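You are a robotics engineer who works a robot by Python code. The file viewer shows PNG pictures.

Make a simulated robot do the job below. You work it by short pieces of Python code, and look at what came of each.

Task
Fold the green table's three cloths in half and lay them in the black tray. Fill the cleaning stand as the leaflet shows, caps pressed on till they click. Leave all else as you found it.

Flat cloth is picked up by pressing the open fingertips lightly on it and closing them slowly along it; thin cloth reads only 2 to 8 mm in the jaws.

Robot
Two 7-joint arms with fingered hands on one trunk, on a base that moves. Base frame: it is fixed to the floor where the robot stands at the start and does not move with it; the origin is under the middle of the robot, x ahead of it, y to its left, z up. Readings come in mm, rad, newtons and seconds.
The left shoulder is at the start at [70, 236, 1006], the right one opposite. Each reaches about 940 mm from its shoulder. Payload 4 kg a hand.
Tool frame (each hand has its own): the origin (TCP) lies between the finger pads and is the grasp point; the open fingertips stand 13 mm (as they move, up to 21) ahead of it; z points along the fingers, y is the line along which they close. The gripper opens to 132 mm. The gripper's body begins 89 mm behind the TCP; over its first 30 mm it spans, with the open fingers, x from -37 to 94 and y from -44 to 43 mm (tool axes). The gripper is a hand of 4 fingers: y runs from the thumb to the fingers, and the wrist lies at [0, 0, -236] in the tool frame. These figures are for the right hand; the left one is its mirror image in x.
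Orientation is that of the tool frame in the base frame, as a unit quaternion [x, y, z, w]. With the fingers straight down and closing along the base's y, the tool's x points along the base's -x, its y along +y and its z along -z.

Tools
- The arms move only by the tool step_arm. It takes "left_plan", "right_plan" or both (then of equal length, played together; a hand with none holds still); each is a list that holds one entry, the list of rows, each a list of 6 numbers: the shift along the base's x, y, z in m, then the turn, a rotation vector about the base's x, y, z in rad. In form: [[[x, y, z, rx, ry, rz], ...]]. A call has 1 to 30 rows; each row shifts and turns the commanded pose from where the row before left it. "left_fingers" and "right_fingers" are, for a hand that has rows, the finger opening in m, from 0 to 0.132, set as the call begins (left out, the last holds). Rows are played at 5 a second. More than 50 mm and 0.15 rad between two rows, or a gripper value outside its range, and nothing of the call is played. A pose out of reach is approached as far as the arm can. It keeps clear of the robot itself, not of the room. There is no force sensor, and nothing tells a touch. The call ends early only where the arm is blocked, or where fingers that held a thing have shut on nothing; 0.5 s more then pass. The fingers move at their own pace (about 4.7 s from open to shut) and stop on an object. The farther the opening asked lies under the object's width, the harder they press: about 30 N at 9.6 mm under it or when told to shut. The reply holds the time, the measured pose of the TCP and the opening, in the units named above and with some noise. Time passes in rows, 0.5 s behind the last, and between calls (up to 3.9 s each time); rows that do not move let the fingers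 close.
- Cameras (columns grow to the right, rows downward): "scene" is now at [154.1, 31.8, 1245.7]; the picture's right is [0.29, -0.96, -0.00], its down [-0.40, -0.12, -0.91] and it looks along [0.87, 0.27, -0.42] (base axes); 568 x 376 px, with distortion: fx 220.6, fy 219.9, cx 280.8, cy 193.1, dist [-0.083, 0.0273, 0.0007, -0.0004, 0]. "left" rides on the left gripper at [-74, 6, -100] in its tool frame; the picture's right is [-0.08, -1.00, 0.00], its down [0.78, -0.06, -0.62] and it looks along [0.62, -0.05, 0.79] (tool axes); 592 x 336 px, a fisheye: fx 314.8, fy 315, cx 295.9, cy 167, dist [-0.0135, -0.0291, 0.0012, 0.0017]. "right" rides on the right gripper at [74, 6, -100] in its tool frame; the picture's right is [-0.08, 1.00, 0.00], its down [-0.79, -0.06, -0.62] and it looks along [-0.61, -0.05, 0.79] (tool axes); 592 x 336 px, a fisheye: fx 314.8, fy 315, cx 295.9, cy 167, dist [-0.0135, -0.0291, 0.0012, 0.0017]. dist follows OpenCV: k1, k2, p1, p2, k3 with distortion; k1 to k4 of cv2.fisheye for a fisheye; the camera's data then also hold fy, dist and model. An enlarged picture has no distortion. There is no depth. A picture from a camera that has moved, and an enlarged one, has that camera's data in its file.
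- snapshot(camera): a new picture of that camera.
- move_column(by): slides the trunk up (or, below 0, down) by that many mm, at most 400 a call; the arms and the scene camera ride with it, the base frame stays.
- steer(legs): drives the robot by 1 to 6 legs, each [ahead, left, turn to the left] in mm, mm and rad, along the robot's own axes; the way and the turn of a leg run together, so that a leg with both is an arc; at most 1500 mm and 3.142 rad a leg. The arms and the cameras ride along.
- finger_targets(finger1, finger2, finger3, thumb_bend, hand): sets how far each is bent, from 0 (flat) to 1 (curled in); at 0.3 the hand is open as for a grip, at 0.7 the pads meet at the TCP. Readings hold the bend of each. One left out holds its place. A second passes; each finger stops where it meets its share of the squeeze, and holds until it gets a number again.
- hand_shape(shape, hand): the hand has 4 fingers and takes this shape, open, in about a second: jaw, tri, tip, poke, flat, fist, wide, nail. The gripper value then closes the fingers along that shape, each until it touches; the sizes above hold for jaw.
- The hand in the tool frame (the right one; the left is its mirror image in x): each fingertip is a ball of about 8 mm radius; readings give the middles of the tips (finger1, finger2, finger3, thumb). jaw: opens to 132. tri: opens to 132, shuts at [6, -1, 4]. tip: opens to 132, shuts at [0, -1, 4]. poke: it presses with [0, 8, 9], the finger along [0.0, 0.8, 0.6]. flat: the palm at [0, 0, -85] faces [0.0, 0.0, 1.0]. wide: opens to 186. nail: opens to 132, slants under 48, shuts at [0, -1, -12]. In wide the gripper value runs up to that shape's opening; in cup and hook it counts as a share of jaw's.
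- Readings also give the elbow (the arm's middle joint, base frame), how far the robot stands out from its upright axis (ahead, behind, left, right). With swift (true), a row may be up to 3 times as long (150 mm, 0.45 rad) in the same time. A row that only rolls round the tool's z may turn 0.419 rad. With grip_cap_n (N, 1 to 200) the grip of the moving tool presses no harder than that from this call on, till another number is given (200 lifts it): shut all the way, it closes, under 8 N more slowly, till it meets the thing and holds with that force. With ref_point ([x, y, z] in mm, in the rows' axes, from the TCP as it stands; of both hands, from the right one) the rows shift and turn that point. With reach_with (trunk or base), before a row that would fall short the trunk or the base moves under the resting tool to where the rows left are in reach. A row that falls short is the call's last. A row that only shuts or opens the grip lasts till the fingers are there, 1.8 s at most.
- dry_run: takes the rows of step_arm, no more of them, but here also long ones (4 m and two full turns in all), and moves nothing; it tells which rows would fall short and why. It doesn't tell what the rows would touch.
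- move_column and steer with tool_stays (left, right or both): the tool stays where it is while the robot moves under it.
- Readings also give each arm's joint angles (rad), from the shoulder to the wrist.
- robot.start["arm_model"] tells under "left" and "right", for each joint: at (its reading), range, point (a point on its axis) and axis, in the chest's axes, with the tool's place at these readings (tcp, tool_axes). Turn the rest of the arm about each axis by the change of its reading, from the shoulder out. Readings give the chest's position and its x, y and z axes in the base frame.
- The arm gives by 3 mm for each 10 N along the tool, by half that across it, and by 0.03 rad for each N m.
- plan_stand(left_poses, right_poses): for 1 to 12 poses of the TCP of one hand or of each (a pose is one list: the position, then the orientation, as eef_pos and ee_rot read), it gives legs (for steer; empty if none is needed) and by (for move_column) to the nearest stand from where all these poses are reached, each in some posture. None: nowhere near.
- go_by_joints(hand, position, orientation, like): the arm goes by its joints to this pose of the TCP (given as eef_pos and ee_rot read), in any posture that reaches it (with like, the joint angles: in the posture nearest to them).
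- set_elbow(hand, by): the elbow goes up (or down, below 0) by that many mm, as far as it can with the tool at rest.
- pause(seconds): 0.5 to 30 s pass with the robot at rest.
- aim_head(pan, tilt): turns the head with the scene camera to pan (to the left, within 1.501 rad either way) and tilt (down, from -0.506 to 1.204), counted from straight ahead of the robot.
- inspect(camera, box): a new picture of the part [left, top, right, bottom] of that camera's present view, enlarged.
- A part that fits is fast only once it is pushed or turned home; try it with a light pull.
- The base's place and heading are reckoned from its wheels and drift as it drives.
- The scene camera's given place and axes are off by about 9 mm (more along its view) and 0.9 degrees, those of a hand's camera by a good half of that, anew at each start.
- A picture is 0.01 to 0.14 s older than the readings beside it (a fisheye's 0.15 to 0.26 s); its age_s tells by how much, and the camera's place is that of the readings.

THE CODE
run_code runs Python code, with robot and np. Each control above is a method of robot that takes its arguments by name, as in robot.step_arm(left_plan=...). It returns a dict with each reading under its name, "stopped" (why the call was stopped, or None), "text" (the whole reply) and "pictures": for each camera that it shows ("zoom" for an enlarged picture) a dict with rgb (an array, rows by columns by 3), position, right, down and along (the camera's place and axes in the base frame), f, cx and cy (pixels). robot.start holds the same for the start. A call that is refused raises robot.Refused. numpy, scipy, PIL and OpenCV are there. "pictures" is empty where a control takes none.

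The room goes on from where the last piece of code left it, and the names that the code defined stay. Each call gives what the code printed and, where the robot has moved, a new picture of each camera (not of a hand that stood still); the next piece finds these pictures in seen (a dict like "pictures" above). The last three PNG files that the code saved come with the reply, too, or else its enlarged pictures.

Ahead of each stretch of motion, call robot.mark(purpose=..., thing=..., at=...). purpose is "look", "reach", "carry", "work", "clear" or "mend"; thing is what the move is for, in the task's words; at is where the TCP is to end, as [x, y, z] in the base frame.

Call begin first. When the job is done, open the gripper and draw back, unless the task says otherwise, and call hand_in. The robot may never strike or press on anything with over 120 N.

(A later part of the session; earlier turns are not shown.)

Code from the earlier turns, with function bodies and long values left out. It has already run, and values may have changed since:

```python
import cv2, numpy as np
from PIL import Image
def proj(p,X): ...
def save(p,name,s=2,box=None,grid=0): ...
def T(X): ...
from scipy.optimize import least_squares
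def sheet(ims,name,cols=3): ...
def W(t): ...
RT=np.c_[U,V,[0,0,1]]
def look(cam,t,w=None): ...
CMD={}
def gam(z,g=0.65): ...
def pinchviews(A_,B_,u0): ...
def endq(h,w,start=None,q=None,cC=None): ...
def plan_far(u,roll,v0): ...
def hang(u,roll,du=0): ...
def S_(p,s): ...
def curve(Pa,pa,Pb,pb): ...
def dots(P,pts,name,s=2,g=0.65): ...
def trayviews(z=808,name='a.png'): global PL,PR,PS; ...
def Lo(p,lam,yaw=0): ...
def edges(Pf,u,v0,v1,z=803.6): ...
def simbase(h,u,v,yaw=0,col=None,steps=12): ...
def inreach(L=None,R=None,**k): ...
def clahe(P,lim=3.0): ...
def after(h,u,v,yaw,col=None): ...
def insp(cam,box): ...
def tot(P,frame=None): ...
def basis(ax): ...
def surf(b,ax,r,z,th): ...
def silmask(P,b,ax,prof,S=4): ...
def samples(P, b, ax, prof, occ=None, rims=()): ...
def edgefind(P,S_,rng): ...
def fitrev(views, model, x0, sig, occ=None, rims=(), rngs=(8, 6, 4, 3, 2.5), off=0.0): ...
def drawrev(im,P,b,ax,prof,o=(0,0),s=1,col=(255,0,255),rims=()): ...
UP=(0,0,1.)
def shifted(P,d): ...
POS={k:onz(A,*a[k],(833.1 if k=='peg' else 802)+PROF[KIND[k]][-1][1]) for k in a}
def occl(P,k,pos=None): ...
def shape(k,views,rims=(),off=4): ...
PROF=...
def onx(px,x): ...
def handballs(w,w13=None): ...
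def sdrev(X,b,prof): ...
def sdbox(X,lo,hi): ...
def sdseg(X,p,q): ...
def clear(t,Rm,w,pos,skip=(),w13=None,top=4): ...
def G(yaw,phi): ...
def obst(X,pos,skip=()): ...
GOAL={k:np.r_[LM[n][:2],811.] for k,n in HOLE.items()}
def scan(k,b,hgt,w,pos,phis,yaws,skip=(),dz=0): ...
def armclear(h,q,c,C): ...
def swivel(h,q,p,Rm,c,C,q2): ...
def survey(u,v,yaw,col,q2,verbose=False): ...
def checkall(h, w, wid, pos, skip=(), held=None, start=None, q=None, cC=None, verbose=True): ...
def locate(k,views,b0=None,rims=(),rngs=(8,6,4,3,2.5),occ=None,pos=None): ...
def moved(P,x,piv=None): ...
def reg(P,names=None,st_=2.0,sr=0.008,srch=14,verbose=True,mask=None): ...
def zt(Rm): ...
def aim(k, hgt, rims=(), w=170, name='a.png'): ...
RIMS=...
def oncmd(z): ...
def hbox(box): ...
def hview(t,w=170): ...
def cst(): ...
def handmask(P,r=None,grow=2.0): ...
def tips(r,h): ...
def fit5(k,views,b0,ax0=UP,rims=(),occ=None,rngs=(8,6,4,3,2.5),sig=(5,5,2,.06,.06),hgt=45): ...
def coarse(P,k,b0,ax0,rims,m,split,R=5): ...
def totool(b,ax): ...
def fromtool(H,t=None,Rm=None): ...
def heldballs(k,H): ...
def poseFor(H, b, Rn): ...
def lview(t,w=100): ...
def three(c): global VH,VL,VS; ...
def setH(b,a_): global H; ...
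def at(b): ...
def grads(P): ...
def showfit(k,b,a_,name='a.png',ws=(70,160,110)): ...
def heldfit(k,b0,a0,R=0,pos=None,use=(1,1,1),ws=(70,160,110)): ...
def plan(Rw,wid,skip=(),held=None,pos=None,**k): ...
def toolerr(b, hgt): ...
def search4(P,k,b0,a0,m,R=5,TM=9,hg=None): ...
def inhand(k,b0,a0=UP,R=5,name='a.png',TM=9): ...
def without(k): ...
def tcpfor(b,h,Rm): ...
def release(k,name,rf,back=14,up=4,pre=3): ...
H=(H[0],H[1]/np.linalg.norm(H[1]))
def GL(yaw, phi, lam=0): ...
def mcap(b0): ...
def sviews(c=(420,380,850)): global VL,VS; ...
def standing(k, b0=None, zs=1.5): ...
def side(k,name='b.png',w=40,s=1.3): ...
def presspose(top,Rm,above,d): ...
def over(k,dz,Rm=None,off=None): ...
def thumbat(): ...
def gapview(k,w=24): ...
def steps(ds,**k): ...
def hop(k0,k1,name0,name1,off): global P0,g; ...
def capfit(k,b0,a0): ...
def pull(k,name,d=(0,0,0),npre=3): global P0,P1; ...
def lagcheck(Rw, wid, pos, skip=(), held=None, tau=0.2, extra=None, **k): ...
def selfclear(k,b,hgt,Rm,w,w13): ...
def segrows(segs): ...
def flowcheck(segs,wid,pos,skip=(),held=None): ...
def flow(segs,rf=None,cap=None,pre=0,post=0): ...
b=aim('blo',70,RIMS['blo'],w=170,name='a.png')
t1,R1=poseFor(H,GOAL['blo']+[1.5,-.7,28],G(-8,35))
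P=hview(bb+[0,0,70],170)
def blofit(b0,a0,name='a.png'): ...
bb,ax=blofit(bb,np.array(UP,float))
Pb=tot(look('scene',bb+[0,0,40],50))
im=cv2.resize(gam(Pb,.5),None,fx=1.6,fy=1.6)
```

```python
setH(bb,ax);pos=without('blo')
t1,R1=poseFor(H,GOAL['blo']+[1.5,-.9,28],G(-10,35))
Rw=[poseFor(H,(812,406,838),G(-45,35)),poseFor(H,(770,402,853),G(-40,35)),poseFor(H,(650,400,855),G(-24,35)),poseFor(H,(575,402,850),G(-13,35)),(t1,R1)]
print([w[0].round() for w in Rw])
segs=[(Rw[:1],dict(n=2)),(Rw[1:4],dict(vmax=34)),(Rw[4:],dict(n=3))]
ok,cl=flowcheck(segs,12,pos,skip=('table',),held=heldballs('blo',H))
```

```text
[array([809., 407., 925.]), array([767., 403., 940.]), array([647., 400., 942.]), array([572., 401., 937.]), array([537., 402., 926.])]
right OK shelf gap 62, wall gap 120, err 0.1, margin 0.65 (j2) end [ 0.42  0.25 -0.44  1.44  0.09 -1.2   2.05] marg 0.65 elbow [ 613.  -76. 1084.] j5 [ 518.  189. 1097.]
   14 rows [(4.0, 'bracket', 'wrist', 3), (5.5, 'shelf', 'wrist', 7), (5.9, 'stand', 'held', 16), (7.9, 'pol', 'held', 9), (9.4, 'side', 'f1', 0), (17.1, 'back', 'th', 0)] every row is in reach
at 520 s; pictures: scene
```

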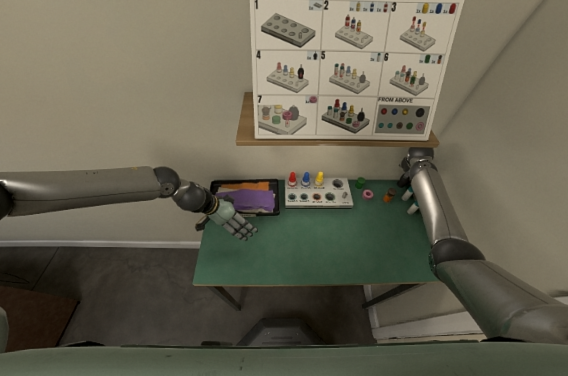

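```python
Rw=[poseFor(H,(814,406,826),G(-45,35)),poseFor(H,(770,402,838),G(-38,35.5)),poseFor(H,(700,400,853),G(-28,36)),poseFor(H,(630,400,856),G(-20,36)),poseFor(H,(572,402,850),G(-13,35)),(t1,R1)]
segs=[(Rw[:1],dict(n=2)),(Rw[1:5],dict(vmax=34)),(Rw[5:],dict(n=3))]
ok,cl=flowcheck(segs,12,pos,skip=('table',),held=heldballs('blo',H))
if ok and cl>4:
    ok=flow(segs,post=1)
    three(GOAL['blo']+[0,0,45]);b0,a0=blofit(*fromtool(H),name='b.png');b,a_=heldfit('blo',b0+VH['_x'][:3],a0,R=4,pos=pos,ws=(90,200,130))
```

```text
right OK shelf gap 61, wall gap 120, err 0.1, margin 0.65 (j2) end [ 0.42  0.25 -0.44  1.44  0.09 -1.2   2.06] marg 0.65 elbow [ 614.  -76. 1084.] j5 [ 518.  189. 1098.]
   14 rows [(4.5, 'shelf', 'wrist', 7), (5.9, 'stand', 'held', 16), (8.8, 'pol', 'held', 9), (9.4, 'side', 'f1', 0), (17.1, 'back', 'th', 0), (17.1, 'bracket', 'wrist', 5)] every row is in reach
t 523.3 stopped None base [ 304.3 -313.4] -0.1 chest z 1382.6
  right [535.8 403.8 925.9] z [ 0.178  0.591 -0.787] y [ 0.98  -0.177  0.088] w 21.2 bend [0.63, 0.68, 0.63, 0.69] q [ 0.42  0.25 -0.44  1.44  0.1  -1.21  2.06] elbow [ 614.  -78. 1084.]
   off cmd [-0.9  1.4 -0.1] rot [-0.12 -0.12 -0.12] [[23.0, 19.8, 5.6], [0.1, 10.6, 6.3], [-24.0, 19.6, 4.8], [0.2, -8.6, 2.1]]
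reg [-1.4 -1.2  1. ] [ 0.03 -0.05  0.05] pts {'alc': 39, 'gla': 42, 'deg': 35, 'blo': 25, 'sw1': 60, 'sw2': 60, 'bru': 60, 'pol': 60} res 0.28
reg [-0.1 -0.8 -0.3] [ 0.01 -0.03  0.01] pts {'alc': 14, 'gla': 36, 'deg': 22, 'blo': 21, 'sw1': 60, 'sw2': 60, 'bru': 57, 'pol': 59} res 0.29
reg [-2.2 -0.1  0.3] [ 0.07  0.18 -0.05] pts {'alc': 0, 'gla': 2, 'deg': 0, 'blo': 0, 'sw1': 0, 'sw2': 0, 'bru': 13, 'pol': 60} res 0.13
blower [536.9 403.1 839. ] tilt [ 1.4 -0.5] tip px [318.6 293.5] 1298 17
blo base [535.4 403.  841.5] tilt [1.2 0.2] off goal [-3.2 -1.  30.5] [32, 171, 44]
at 523 s; pictures: scene, right, b.png, a.png
```

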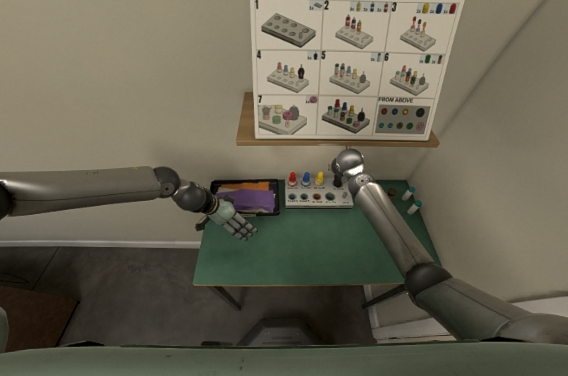

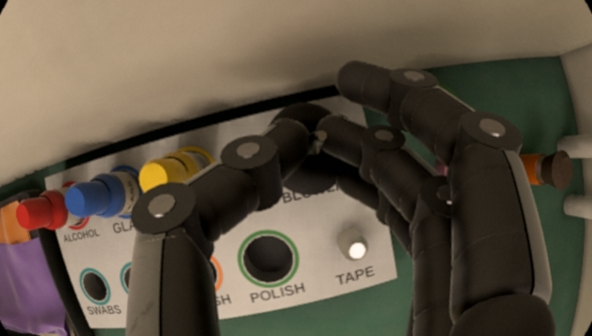

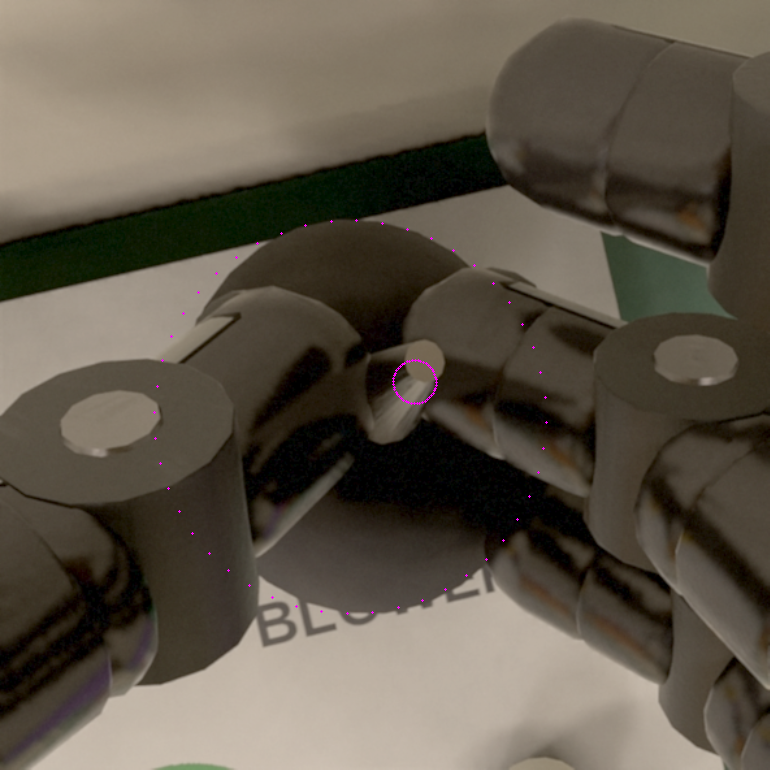

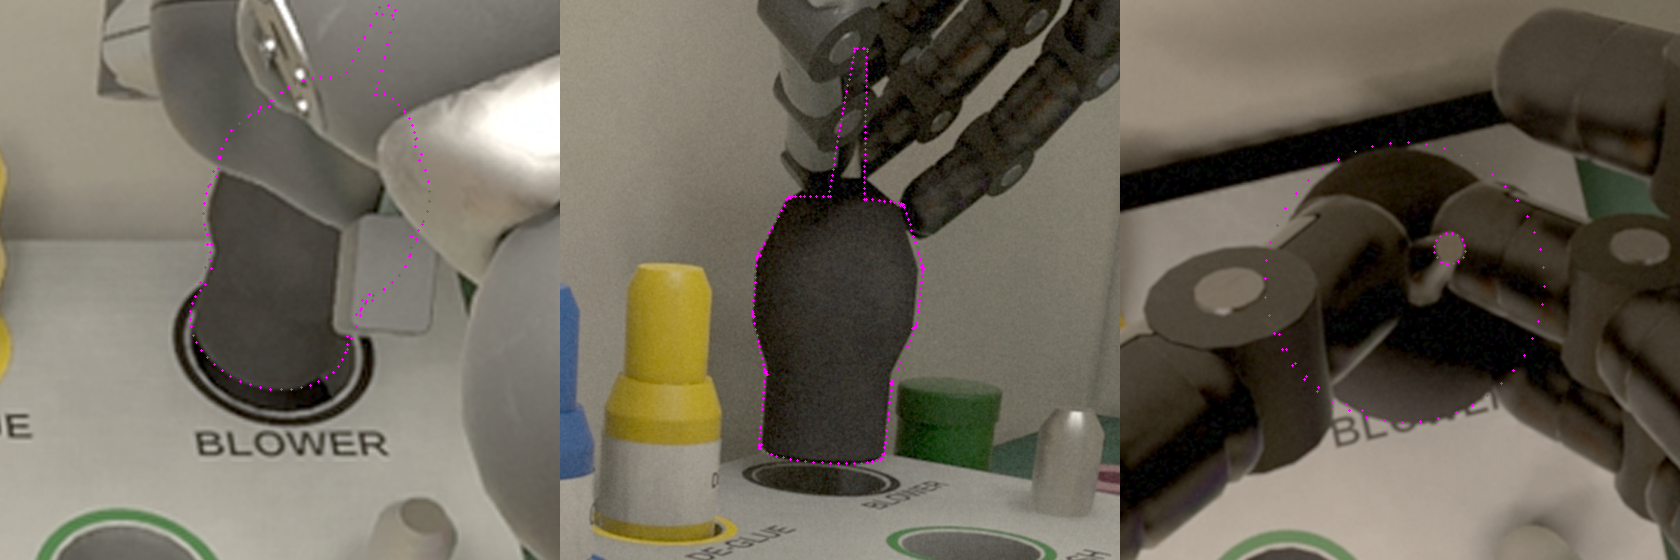

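```python
setH(b,a_)
ok=flow([([at(GOAL['blo']+[-.3,0,25])],dict(n=2))],post=1)
three(GOAL['blo']+[0,0,45]);b,a_=heldfit('blo',*fromtool(H),R=2,pos=pos,ws=(90,200,130))
```

```text
t 524.4 stopped None base [ 304.3 -313.4] -0.1 chest z 1382.4
  right [537.2 404.  920.5] z [ 0.188  0.594 -0.783] y [ 0.979 -0.172  0.104] w 21.2 bend [0.63, 0.68, 0.63, 0.69] q [ 0.43  0.28 -0.48  1.43  0.08 -1.19  2.1 ] elbow [ 621.  -76. 1087.]
   off cmd [-0.5  0.9  0. ] rot [-0.18  0.14  0.16] [[23.0, 19.8, 5.6], [0.1, 10.6, 6.3], [-24.0, 19.6, 4.8], [0.2, -8.6, 2.1]]
reg [-1.1 -0.7  1.3] [-0.01 -0.04  0.07] pts {'alc': 39, 'gla': 40, 'deg': 32, 'blo': 20, 'sw1': 60, 'sw2': 60, 'bru': 60, 'pol': 60} res 0.25
reg [-0.1 -0.8 -0.4] [ 0.04 -0.03 -0.  ] pts {'alc': 14, 'gla': 37, 'deg': 24, 'blo': 17, 'sw1': 60, 'sw2': 60, 'bru': 57, 'pol': 57} res 0.28
reg [-2.8 -0.2  0.5] [0.05 0.3  0.3 ] pts {'alc': 0, 'gla': 3, 'deg': 0, 'blo': 0, 'sw1': 0, 'sw2': 0, 'bru': 12, 'pol': 60} res 0.13
blo base [536.6 402.8 835.5] tilt [0.5 0.8] off goal [-2.  -1.2 24.5] [29, 175, 48]
at 524 s; pictures: scene, right, a.png
```

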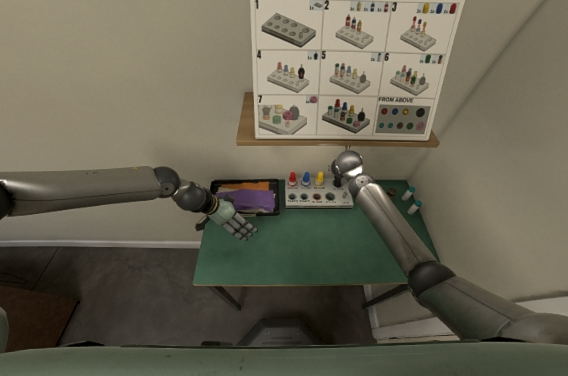

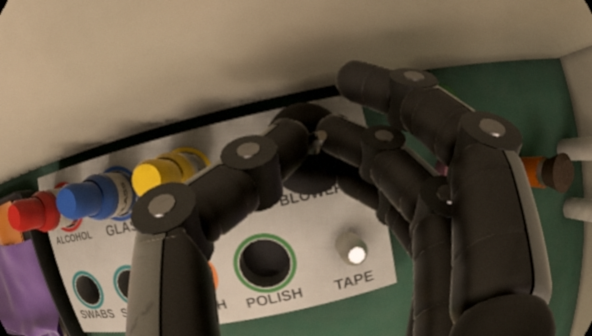

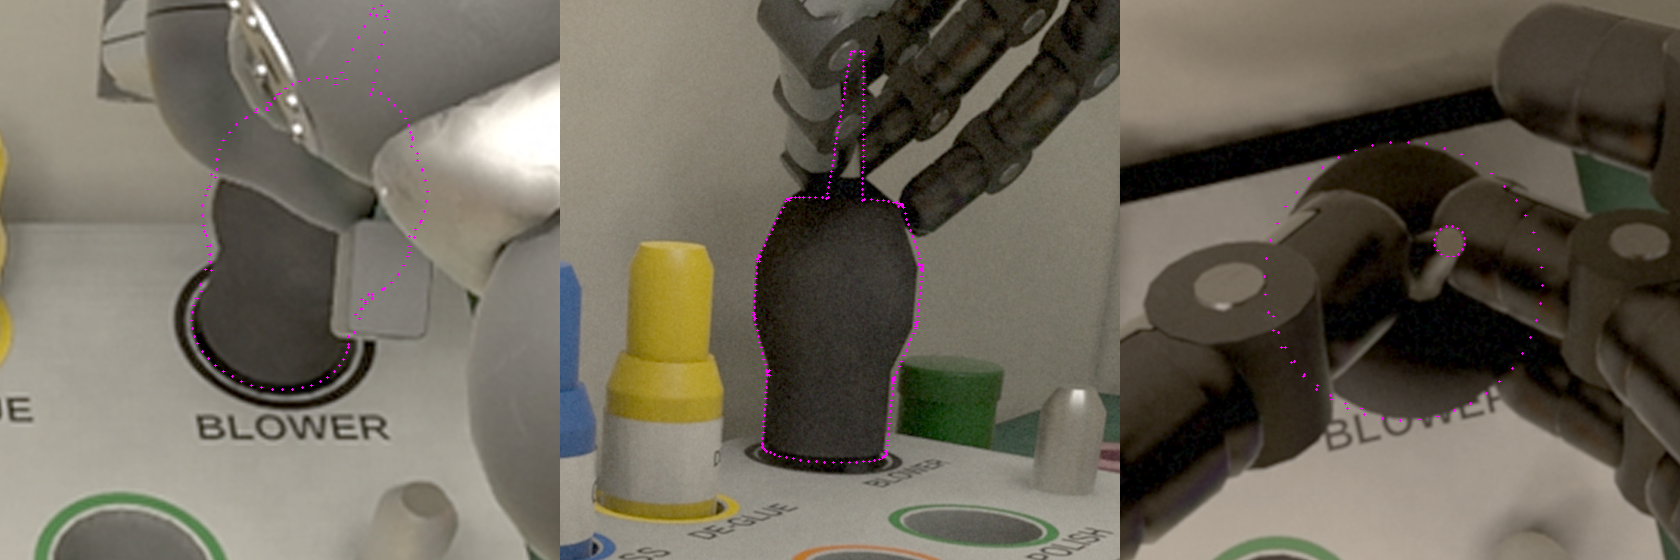

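```python
ims=[]
Pb=tot(look('scene',GOAL['blo']+[0,0,40],40));Pb=moved(Pb,VS['_x']) if False else Pb
u,v=proj(VS,b+[0,0,12])[0].astype(int);s=7
for bb_,aa_ in ((None,None),(b,a_),(np.r_[GOAL['blo'][:2],835.5],np.array([0,0,1.]))):
    im=cv2.resize(gam(VS,.5),None,fx=s,fy=s,interpolation=cv2.INTER_CUBIC)
    if bb_ is not None: drawrev(im,VS,bb_,aa_,PROF['blo'],s=s)
    ims.append(im[(v-50)*s:(v+40)*s,(u-38)*s:(u+38)*s])
sheet(ims,'a.png',3)
```

```text
at 524 s; pictures: a.png
```

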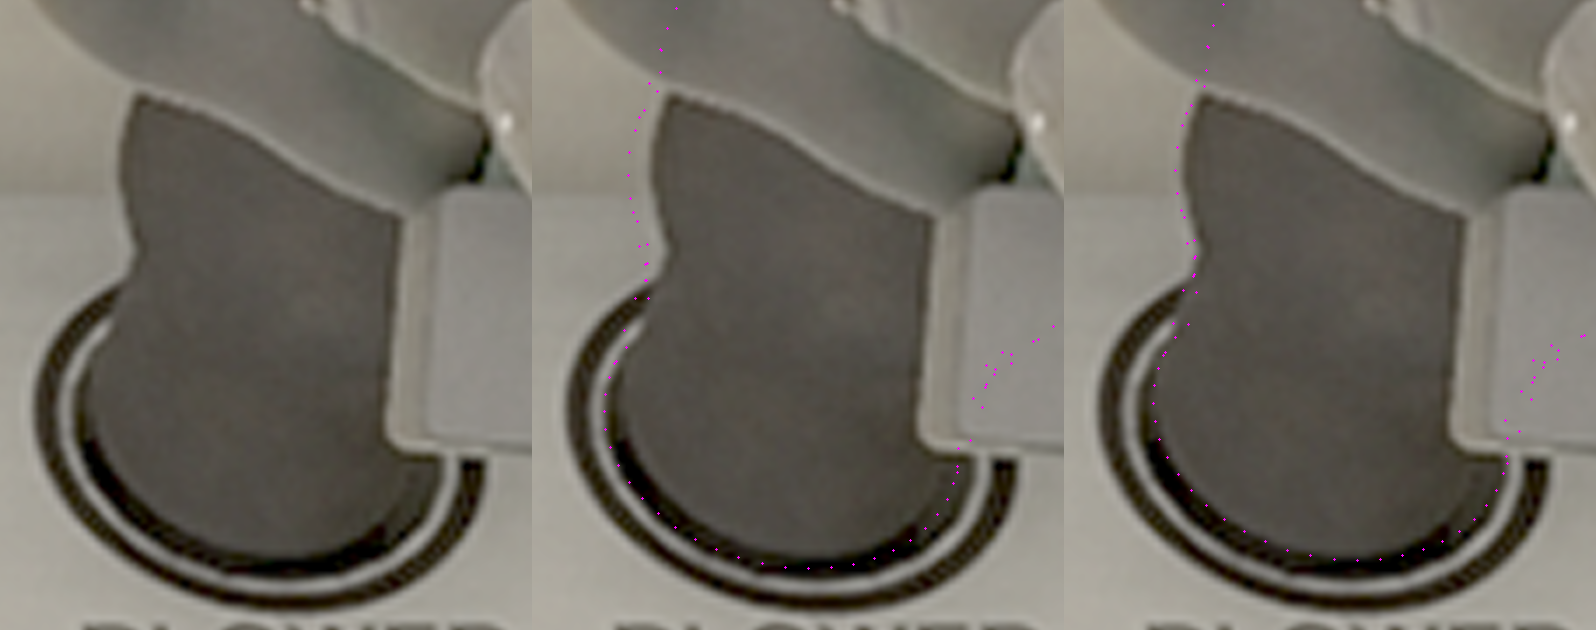

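```python
r=steps([(0,0,-3),(0,0,-4),(0,0,-5),(0,0,-5),(0,0,-4),(0,0,-3.8)])
three(GOAL['blo']+[0,0,45]);showfit('blo',GOAL['blo'],np.array([0,0,1.]),ws=(90,200,130))
```

```text
t 526.0 stopped None base [ 304.3 -313.4] -0.1 chest z 1382.4
  right [536.6 404.4 896.5] z [ 0.188  0.596 -0.781] y [ 0.98  -0.172  0.104] w 21.2 bend [0.63, 0.68, 0.63, 0.69] q [ 0.42  0.27 -0.5   1.37  0.1  -1.13  2.1 ] elbow [ 617.  -77. 1085.]
   off cmd [-1.2  1.3  0.8] [[23.0, 19.8, 5.6], [0.1, 10.6, 6.3], [-24.0, 19.6, 4.8], [0.2, -8.6, 2.1]] thumb [528.6 407.3 894.1]
reg [-0.7 -0.6  0.9] [ 0.   -0.02  0.07] pts {'alc': 40, 'gla': 41, 'deg': 34, 'blo': 8, 'sw1': 60, 'sw2': 60, 'bru': 60, 'pol': 60} res 0.26
reg [ 0.3 -0.5  0. ] [-0.02 -0.   -0.02] pts {'alc': 15, 'gla': 38, 'deg': 21, 'blo': 2, 'sw1': 60, 'sw2': 60, 'bru': 58, 'pol': 54} res 0.26
reg [-3. -0.  1.] [0.09 0.23 0.12] pts {'alc': 0, 'gla': 8, 'deg': 0, 'blo': 0, 'sw1': 0, 'sw2': 0, 'bru': 0, 'pol': 60} res 0.11
at 526 s; pictures: scene, right, a.png
```

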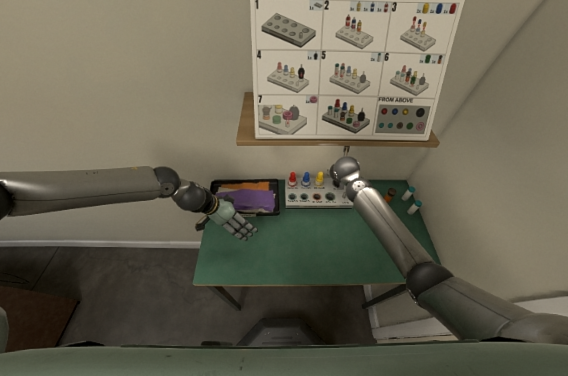

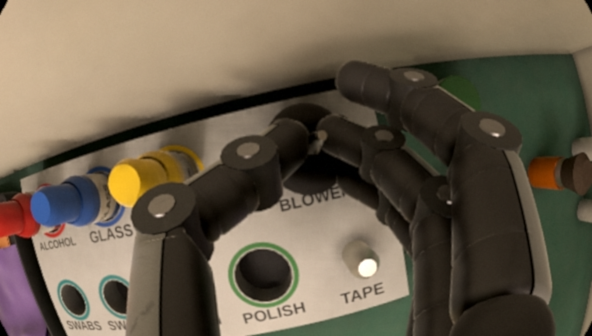

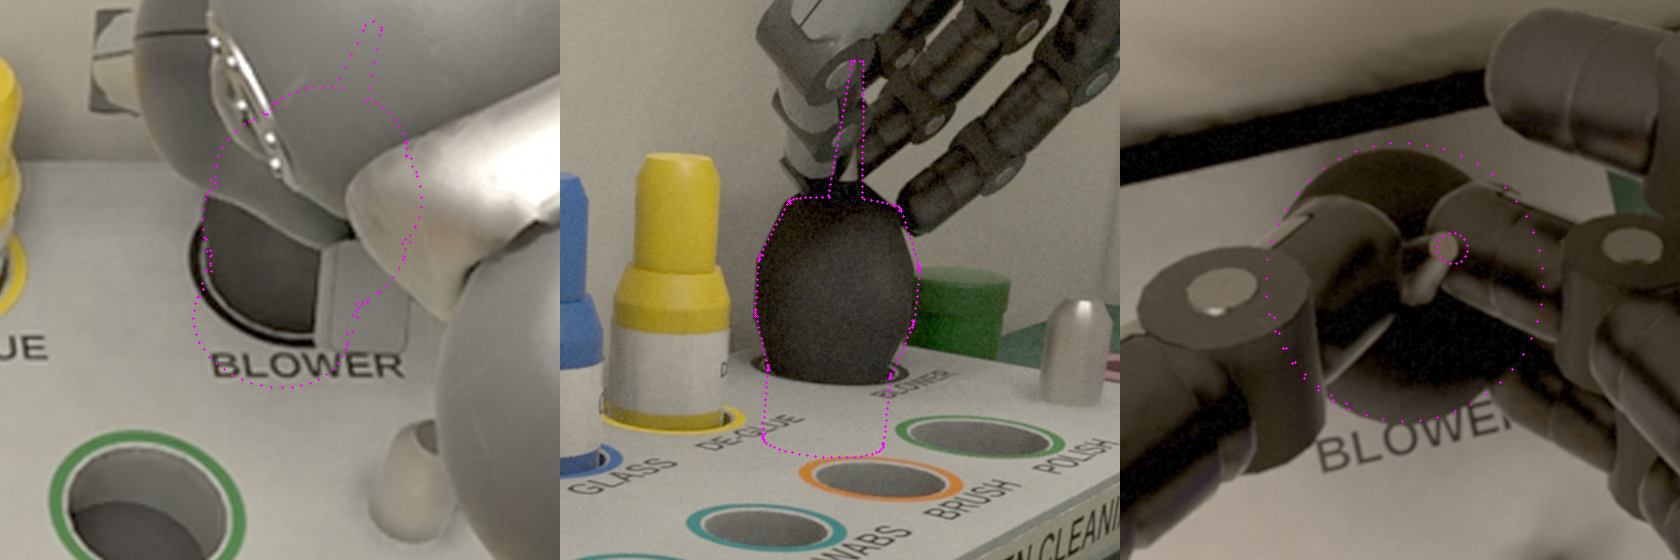

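```python
robot.mark(purpose='clear',thing='blower',at=list(CMD['right'][0]+[0,0,20]))
r=steps([(0,0,0)],right_fingers=.034,grip_cap_n=200)
POS['blo']=GOAL['blo'].copy();PROF['blo']=[(18,0),(18,21),(23,36.6),(23,52),(15.8,68),(9,74),(4.5,74.01),(1.65,106)];RIMS['blo']=[(7,'top')]
for hg in (55,60):
    for k in ('sw1','sw2'):
        print(k,hg);scan(k,POS[k],hg,34,POS,(25,30,35),range(-90,-29,10))
pos=without('sw1')
print('place 1');scan('sw1',GOAL['sw1'],55,34,pos,(25,30,35),range(-40,51,10))
pos=dict(without('sw2'),sw1=GOAL['sw1'])
print('place 2');scan('sw2',GOAL['sw2'],55,30,pos,(25,30,35),range(-50,61,10))
print('place 2, h 65');scan('sw2',GOAL['sw2'],65,31,pos,(25,30,35),range(-50,61,10))
```

```text
t 527.7 stopped None base [ 304.3 -313.4] -0.1 chest z 1382.4
  right [537.  404.6 895.7] z [ 0.188  0.594 -0.783] y [ 0.979 -0.172  0.104] w 34.6 bend [0.59, 0.6, 0.58, 0.6] q [ 0.42  0.27 -0.5   1.37  0.1  -1.13  2.1 ] elbow [ 617.  -77. 1085.]
   off cmd [-0.8  1.5  0. ] [[23.0, 26.2, 6.3], [0.7, 25.3, 5.8], [-23.4, 26.9, 5.9], [0.2, -25.8, 3.6]] thumb [512.4 411.3 890.3]
sw1 55
   phi 25 -90:3side/cam -80:3side/cam -70:4side/cam -60:6side/cam -50:6side/f1 -40:2side/f1 -30:-2side/f1
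   phi 30 -90:8sw2/th -80:14sw2/th -70:12side/f1 -60:10side/f1 -50:8side/f1 -40:6side/f1 -30:0side/f1
   phi 35 -90:9sw2/th -80:14sw2/th -70:13side/f1 -60:11side/f1 -50:9side/f1 -40:7side/f1 -30:3side/f1
sw2 55
   phi 25 -90:5side/cam -80:5side/cam -70:6side/cam -60:0sw1/f3 -50:-4sw1/f3 -40:-4sw1/f3 -30:-0side/f1
   phi 30 -90:14sw1/f2 -80:11sw1/f2 -70:8sw1/f3 -60:-0sw1/f3 -50:-6sw1/f3 -40:-6sw1/f3 -30:-2sw1/f3
   phi 35 -90:15sw1/f2 -80:11sw1/f2 -70:8sw1/f2 -60:-1sw1/f3 -50:-8sw1/f3 -40:-9sw1/f3 -30:-5sw1/f3
sw1 60
   phi 25 -90:3side/cam -80:3side/cam -70:4side/cam -60:6side/cam -50:6side/f1 -40:2side/f1 -30:-2side/f1
   phi 30 -90:11sw2/th -80:14sw2/th -70:12side/f1 -60:10side/f1 -50:8side/f1 -40:6side/f1 -30:0side/f1
   phi 35 -90:11sw2/th -80:15sw2/th -70:13side/f1 -60:11side/f1 -50:9side/f1 -40:7side/f1 -30:3side/f1
sw2 60
   phi 25 -90:5side/cam -80:5side/cam -70:6side/cam -60:2sw1/f3 -50:-1sw1/f3 -40:-1sw1/f3 -30:-0side/f1
   phi 30 -90:16sw1/f2 -80:13sw1/f2 -70:9sw1/f3 -60:1sw1/f3 -50:-3sw1/f3 -40:-3sw1/f3 -30:1sw1/f3
   phi 35 -90:16sw1/f2 -80:13sw1/f2 -70:9sw1/f3 -60:0sw1/f3 -50:-5sw1/f3 -40:-6sw1/f3 -30:-2sw1/f3
place 1
   phi 25 -40:15stand/f3 -30:15stand/f3 -20:15stand/f3 -10:15stand/f3 0:15stand/f3 10:15stand/f3 20:15stand/f3 30:15stand/f3 40:15stand/f3 50:15stand/f3
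   phi 30 -40:13stand/f3 -30:13stand/f3 -20:13stand/f3 -10:13stand/f3 0:13stand/f3 10:13stand/f3 20:13stand/f3 30:13stand/f3 40:13stand/f3 50:13stand/f3
   phi 35 -40:11stand/f3 -30:11stand/f3 -20:11stand/f3 -10:11stand/f3 0:11stand/f3 10:11stand/f3 20:11stand/f3 30:11stand/f3 40:11stand/f3 50:11stand/f3
place 2
   phi 25 -50:3sw1/th -40:-2sw1/th -30:-6sw1/th -20:-9sw1/th -10:-9sw1/th 0:-7sw1/th 10:-3sw1/th 20:2sw1/th 30:6sw1/th 40:11sw1/th 50:15stand/f3 60:15stand/f3
   phi 30 -50:2sw1/th -40:-4sw1/th -30:-7sw1/th -20:-9sw1/th -10:-9sw1/th 0:-6sw1/th 10:-2sw1/th 20:2sw1/th 30:6sw1/th 40:11sw1/th 50:13stand/f3 60:13stand/f3
   phi 35 -50:-1sw1/th -40:-6sw1/th -30:-9sw1/th -20:-10sw1/th -10:-9sw1/th 0:-6sw1/th 10:-1sw1/th 20:3sw1/th 30:6sw1/th 40:11sw1/th 50:11stand/f3 60:11stand/f3
place 2, h 65
   phi 25 -50:8sw1/th -40:4sw1/th -30:-1sw1/th -20:-4sw1/th -10:-5sw1/th 0:-4sw1/th 10:-2sw1/th 20:2sw1/th 30:5sw1/th 40:10sw1/th 50:14sw1/th 60:19sw1/th
   phi 30 -50:7sw1/th -40:2sw1/th -30:-2sw1/th -20:-4sw1/th -10:-5sw1/th 0:-4sw1/th 10:-2sw1/th 20:2sw1/th 30:5sw1/th 40:10sw1/th 50:14sw1/th 60:19sw1/th
   phi 35 -50:5sw1/th -40:1sw1/th -30:-2sw1/th -20:-5sw1/th -10:-6sw1/th 0:-4sw1/th 10:-2sw1/th 20:2sw1/th 30:5sw1/th 40:10sw1/th 50:14sw1/th 60:19sw1/th
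at 528 s; pictures: scene, right
```

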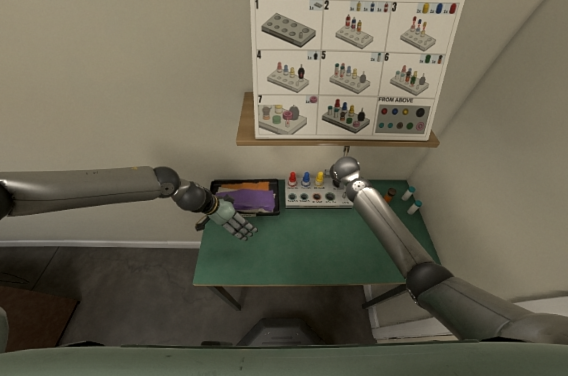

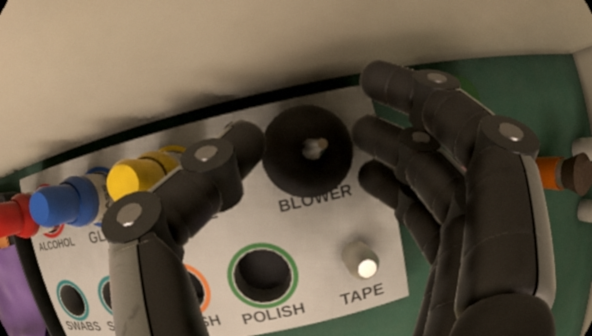

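```python
HS=55
t=T(CMD['right'][0]);Rc=CMD['right'][1];Rg=G(-54,30);g=tcpfor(POS['sw1']+[2.5,-2,-1],HS,Rg);ap=-zt(Rg)
segs=[([(t+[-3,-16,12],Rc),(t+[-2,-42,19],GL(-10,37,4))],dict(n=3)),([(t+[36,-82,18],GL(-16,35,3)),((690,272,912),G(-38,32)),(g+60*ap+[-12,0,-6],G(-52,30))],dict(vmax=42)),([(g+30*ap,Rg)],dict(n=2))]
ok,cl=flowcheck(segs,34,POS)
checkall('right',[(g,Rg)],34,POS,start=(W(g+30*ap),Rg))
if ok and cl>2.5:
    robot.mark(purpose='reach',thing='swab tube',at=list(W(g)))
    ok=flow(segs,post=1)
    b=aim('sw1',65,RIMS['swab'],w=200,name='a.png')
```

```text
right OK shelf gap 87, wall gap 134, err 0.0, margin 0.59 (j6) end [ 0.17  0.36  0.06  1.5   0.22 -1.35  2.22] marg 0.66 elbow [ 665. -154. 1069.] j5 [ 700.  125. 1075.]
   13 rows [(5.8, 'blo', 'th', 0), (9.4, 'sw1', 'th', 12), (18.5, 'side', 'f1', 15), (20.9, 'cy', 'th', 0), (25.5, 'back', 'f1', 0), (28.5, 'peg', 'f3', 3)] every row is in reach
  clear [(3.0, 'sw1', 'th', [827, 275, 866]), (6.4, 'side', 'f1', [830, 277, 860]), (26.5, 'sw2', 'th', [830, 277, 860]), (34.1, 'table', 'f3', [830, 277, 860]), (36.2, 'bru', 'th', [830, 277, 860])]
t 531.0 stopped None base [ 304.3 -313.4] -0.1 chest z 1382.7
  right [817.  269.2 886.1] z [ 0.404  0.292 -0.867] y [ 0.588 -0.809  0.001] w 33.8 bend [0.59, 0.6, 0.6, 0.6] q [ 0.17  0.37  0.06  1.51  0.2  -1.35  2.24] elbow [ 666. -157. 1069.]
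   off cmd [-0.7  1.2  0.2] rot [-0.11  0.05  0.01] [[23.3, 24.8, 6.0], [0.7, 25.3, 5.8], [-23.1, 25.2, 5.3], [0.2, -25.8, 3.6]]
sw1 seen at [833.4 274.9 800.9] shift [ 3.2 -3.8 -1.1] res 0.46
at 531 s; pictures: scene, right, a.png
```

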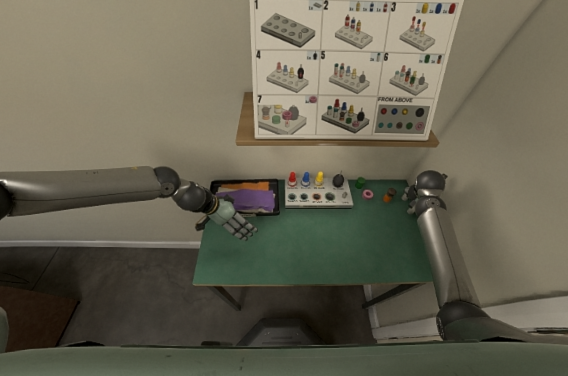

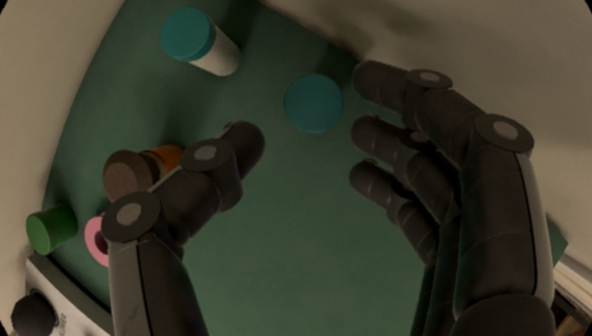

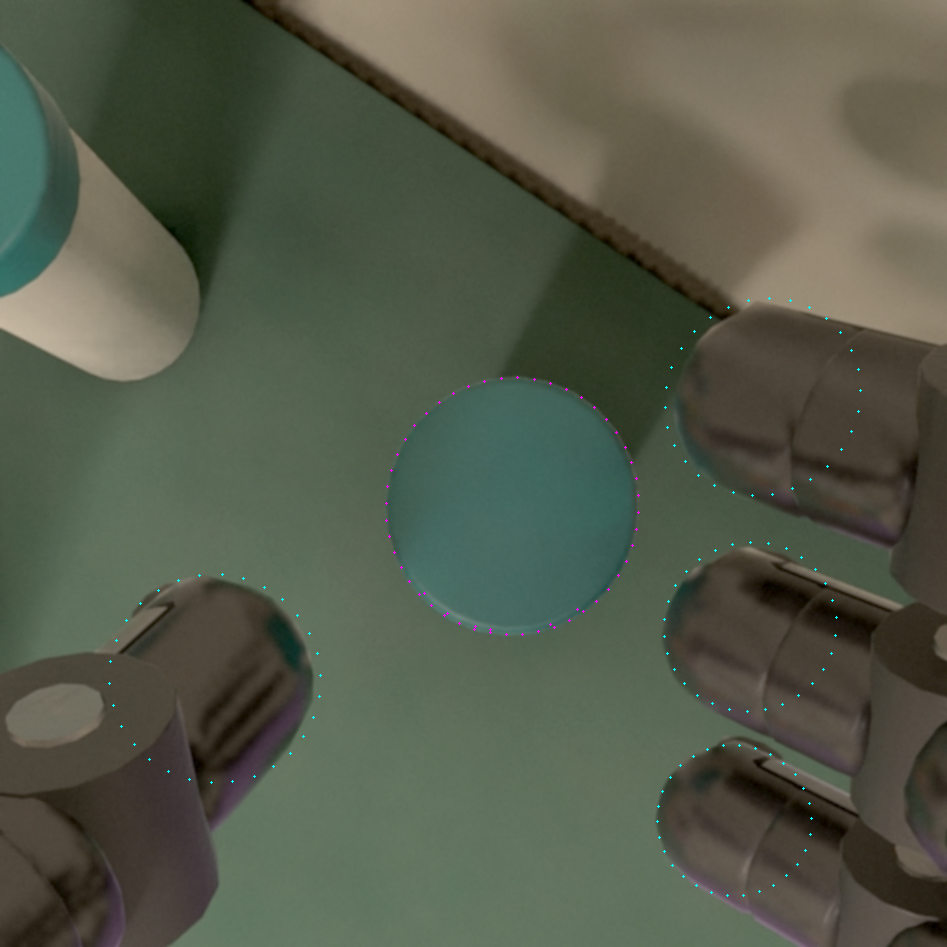

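```python
g=tcpfor(np.r_[b[:2],800.8],HS,Rg)+.7*(RT.T@Rg)[:,1]
ok=flow([([(g+14*ap,Rg),(g,Rg)],dict(n=4))],post=1)
b=aim('sw1',65,RIMS['swab'],w=170,name='a.png');d=toolerr(np.r_[b[:2],800.8],HS)
```

```text
t 532.3 stopped None base [ 304.3 -313.4] -0.1 chest z 1382.7
  right [829.7 275.4 859.7] z [ 0.404  0.291 -0.867] y [ 0.589 -0.808  0.003] w 33.8 bend [0.59, 0.6, 0.6, 0.6] q [ 0.19  0.35  0.09  1.4   0.19 -1.27  2.22] elbow [ 661. -148. 1070.]
   off cmd [-1.2  0.9  0. ] rot [-0.24 -0.    0.09] [[23.3, 24.8, 6.0], [0.7, 25.3, 5.8], [-23.1, 25.2, 5.3], [0.2, -25.8, 3.6]]
sw1 seen at [833.8 275.9 800.7] shift [ 3.6 -2.8 -1.3] res 0.48
needed shift [0.04 1.54 0.  ] along closing line -1.22
at 532 s; pictures: scene, right, a.png
```

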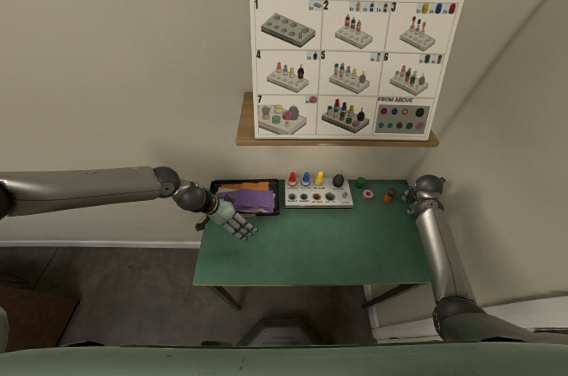

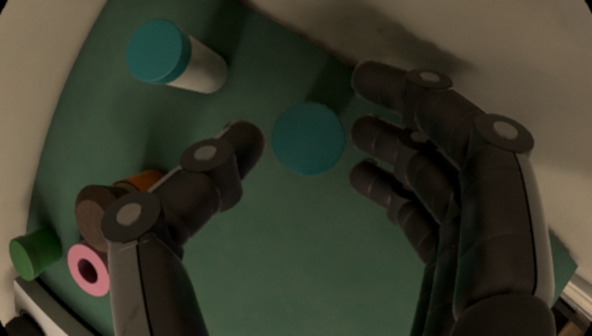

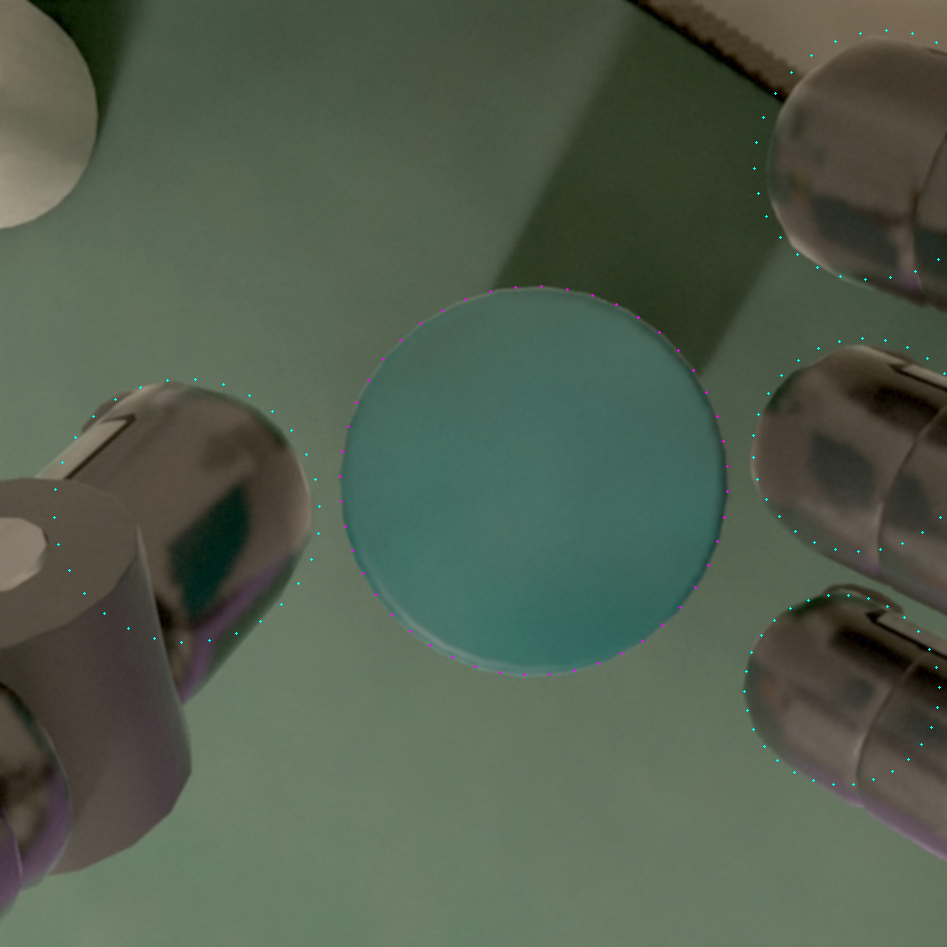

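```python
r=steps([(.3,1.0,0),(0,0,0),(0,0,0),(0,0,0)],right_fingers=.0185,grip_cap_n=18)
bb,ax=inhand('sw1',np.r_[b[:2],800.5],TM=6,name='c.png')
top=bb+70*ax;print(top)
setH(np.r_[top[:2]*.8+b[:2]*.2,800.5],UP);pos=without('sw1')
t1,R1=poseFor(H,GOAL['sw1']+[2.3,-1,28],G(10,30))
Rw=[poseFor(H,(829,274,824),G(-53,30)),poseFor(H,(790,268,846),G(-46,30)),poseFor(H,(600,268,850),G(-20,30)),poseFor(H,(420,300,850),G(4,30)),poseFor(H,(356,328,846),G(9,30)),(t1,R1)]
segs=[(Rw[:1],dict(n=2)),(Rw[1:5],dict(vmax=44)),(Rw[5:],dict(n=2))]
ok,cl=flowcheck(segs,19,pos,skip=('table',),held=heldballs('sw1',H))
```

```text
t 533.6 stopped None base [ 304.3 -313.4] -0.1 chest z 1382.7
  right [829.9 276.4 859.7] z [ 0.404  0.291 -0.867] y [ 0.589 -0.808  0.003] w 19.1 bend [0.66, 0.63, 0.66, 0.64] q [ 0.2   0.35  0.08  1.4   0.19 -1.26  2.22] elbow [ 661. -147. 1070.]
   off cmd [-1.3  0.9  0. ] [[23.1, 15.2, 4.0], [-0.4, 19.2, 6.2], [-22.6, 14.9, 4.0], [0.0, -17.7, 3.3]] thumb [820.8 291.6 856.8]
sw1 in hand [832.7 275.8 800.5] tilt [0.4 0.3] 0.28
[833.215 276.186 870.545]
right OK shelf gap 83, wall gap 120, err 0.1, margin 0.44 (j2) end [ 0.35  0.03 -0.5   1.48 -0.08 -1.27  1.99] marg 0.44 elbow [ 537.  -97. 1065.] j5 [ 407.  152. 1089.]
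   17 rows [(5.9, 'stand', 'held', 19), (9.4, 'side', 'f1', 0), (26.0, 'shelf', 'wrist', 14), (32.0, 'sw2', 'th', 0), (33.8, 'cr', 'f1', 19), (40.6, 'tray', 'held', 16)] every row is in reach
at 534 s; pictures: scene, right, c.png
```

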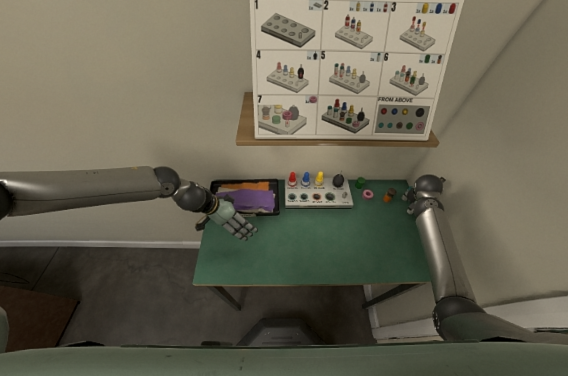

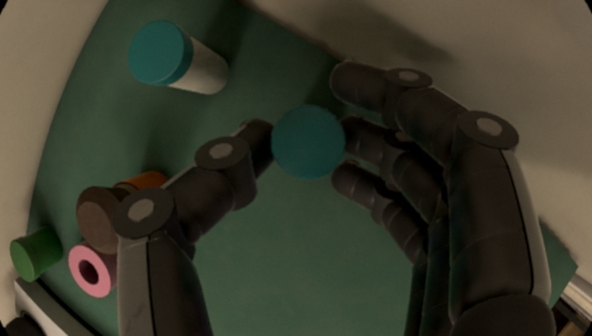

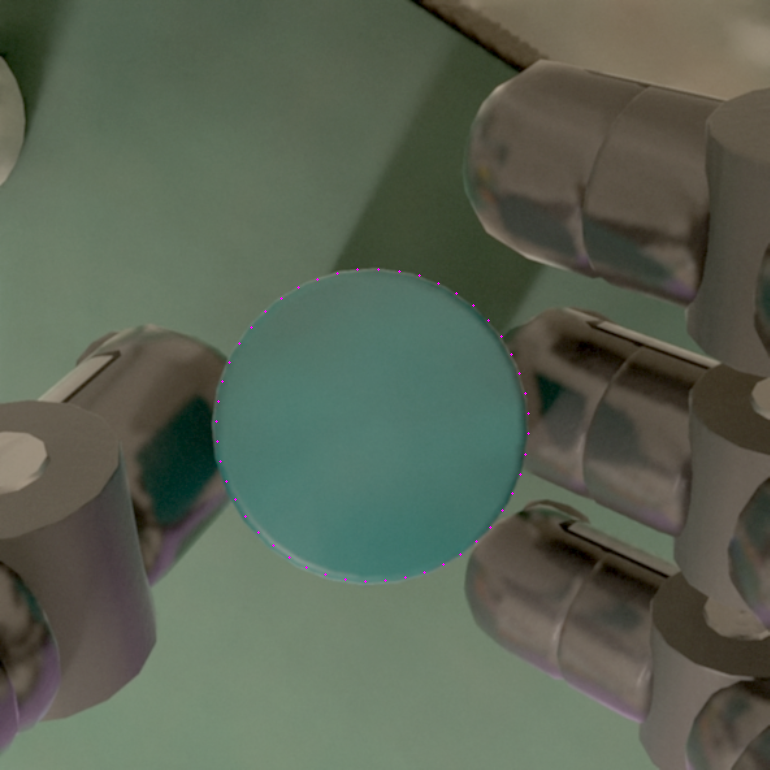

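```python
robot.mark(purpose='carry',thing='swab tube',at=list(W(t1-[0,0,28])))
ok=flow(segs,post=1)
three(GOAL['sw1']+[0,0,45]);b0,a0=inhand('sw1',*fromtool(H),name='b.png',TM=6);b,a_=heldfit('sw1',b0+VH['_x'][:3],a0,R=4,pos=pos,ws=(70,230,130))
```

```text
t 538.4 stopped None base [ 304.3 -313.4] -0.1 chest z 1382.8
  right [343.2 334.2 898.3] z [-0.089  0.49  -0.867] y [ 0.985  0.175 -0.003] w 18.7 bend [0.65, 0.63, 0.65, 0.64] q [ 0.34  0.03 -0.49  1.49 -0.08 -1.27  1.98] elbow [ 536. -100. 1064.]
   off cmd [-1.1  1.1  0.1] rot [-0.18  0.13  0.06] [[23.5, 16.1, 4.5], [0.2, 18.9, 5.2], [-22.4, 15.8, 5.6], [-0.2, -20.2, 3.5]]
reg [-0.6 -0.9  0.8] [-0.   -0.03  0.04] pts {'alc': 0, 'gla': 0, 'deg': 0, 'blo': 35, 'sw1': 17, 'sw2': 0, 'bru': 0, 'pol': 2} res 0.27
reg [-0.2 -0.5 -0.1] [ 0.01 -0.04 -0.04] pts {'alc': 33, 'gla': 16, 'deg': 14, 'blo': 22, 'sw1': 45, 'sw2': 50, 'bru': 59, 'pol': 59} res 0.26
reg [-4.   0.5 -0.6] [-0.07  0.07  0.29] pts {'alc': 42, 'gla': 38, 'deg': 15, 'blo': 0, 'sw1': 16, 'sw2': 0, 'bru': 0, 'pol': 0} res 0.25
sw1 in hand [344.  335.1 839.4] tilt [0.2 0. ] 0.27
sw1 base [340.7 336.2 841.4] tilt [-0.6 -0.1] off goal [-1.6 -0.  30.4] [21, 120, 47]
at 538 s; pictures: scene, right, b.png, a.png
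```

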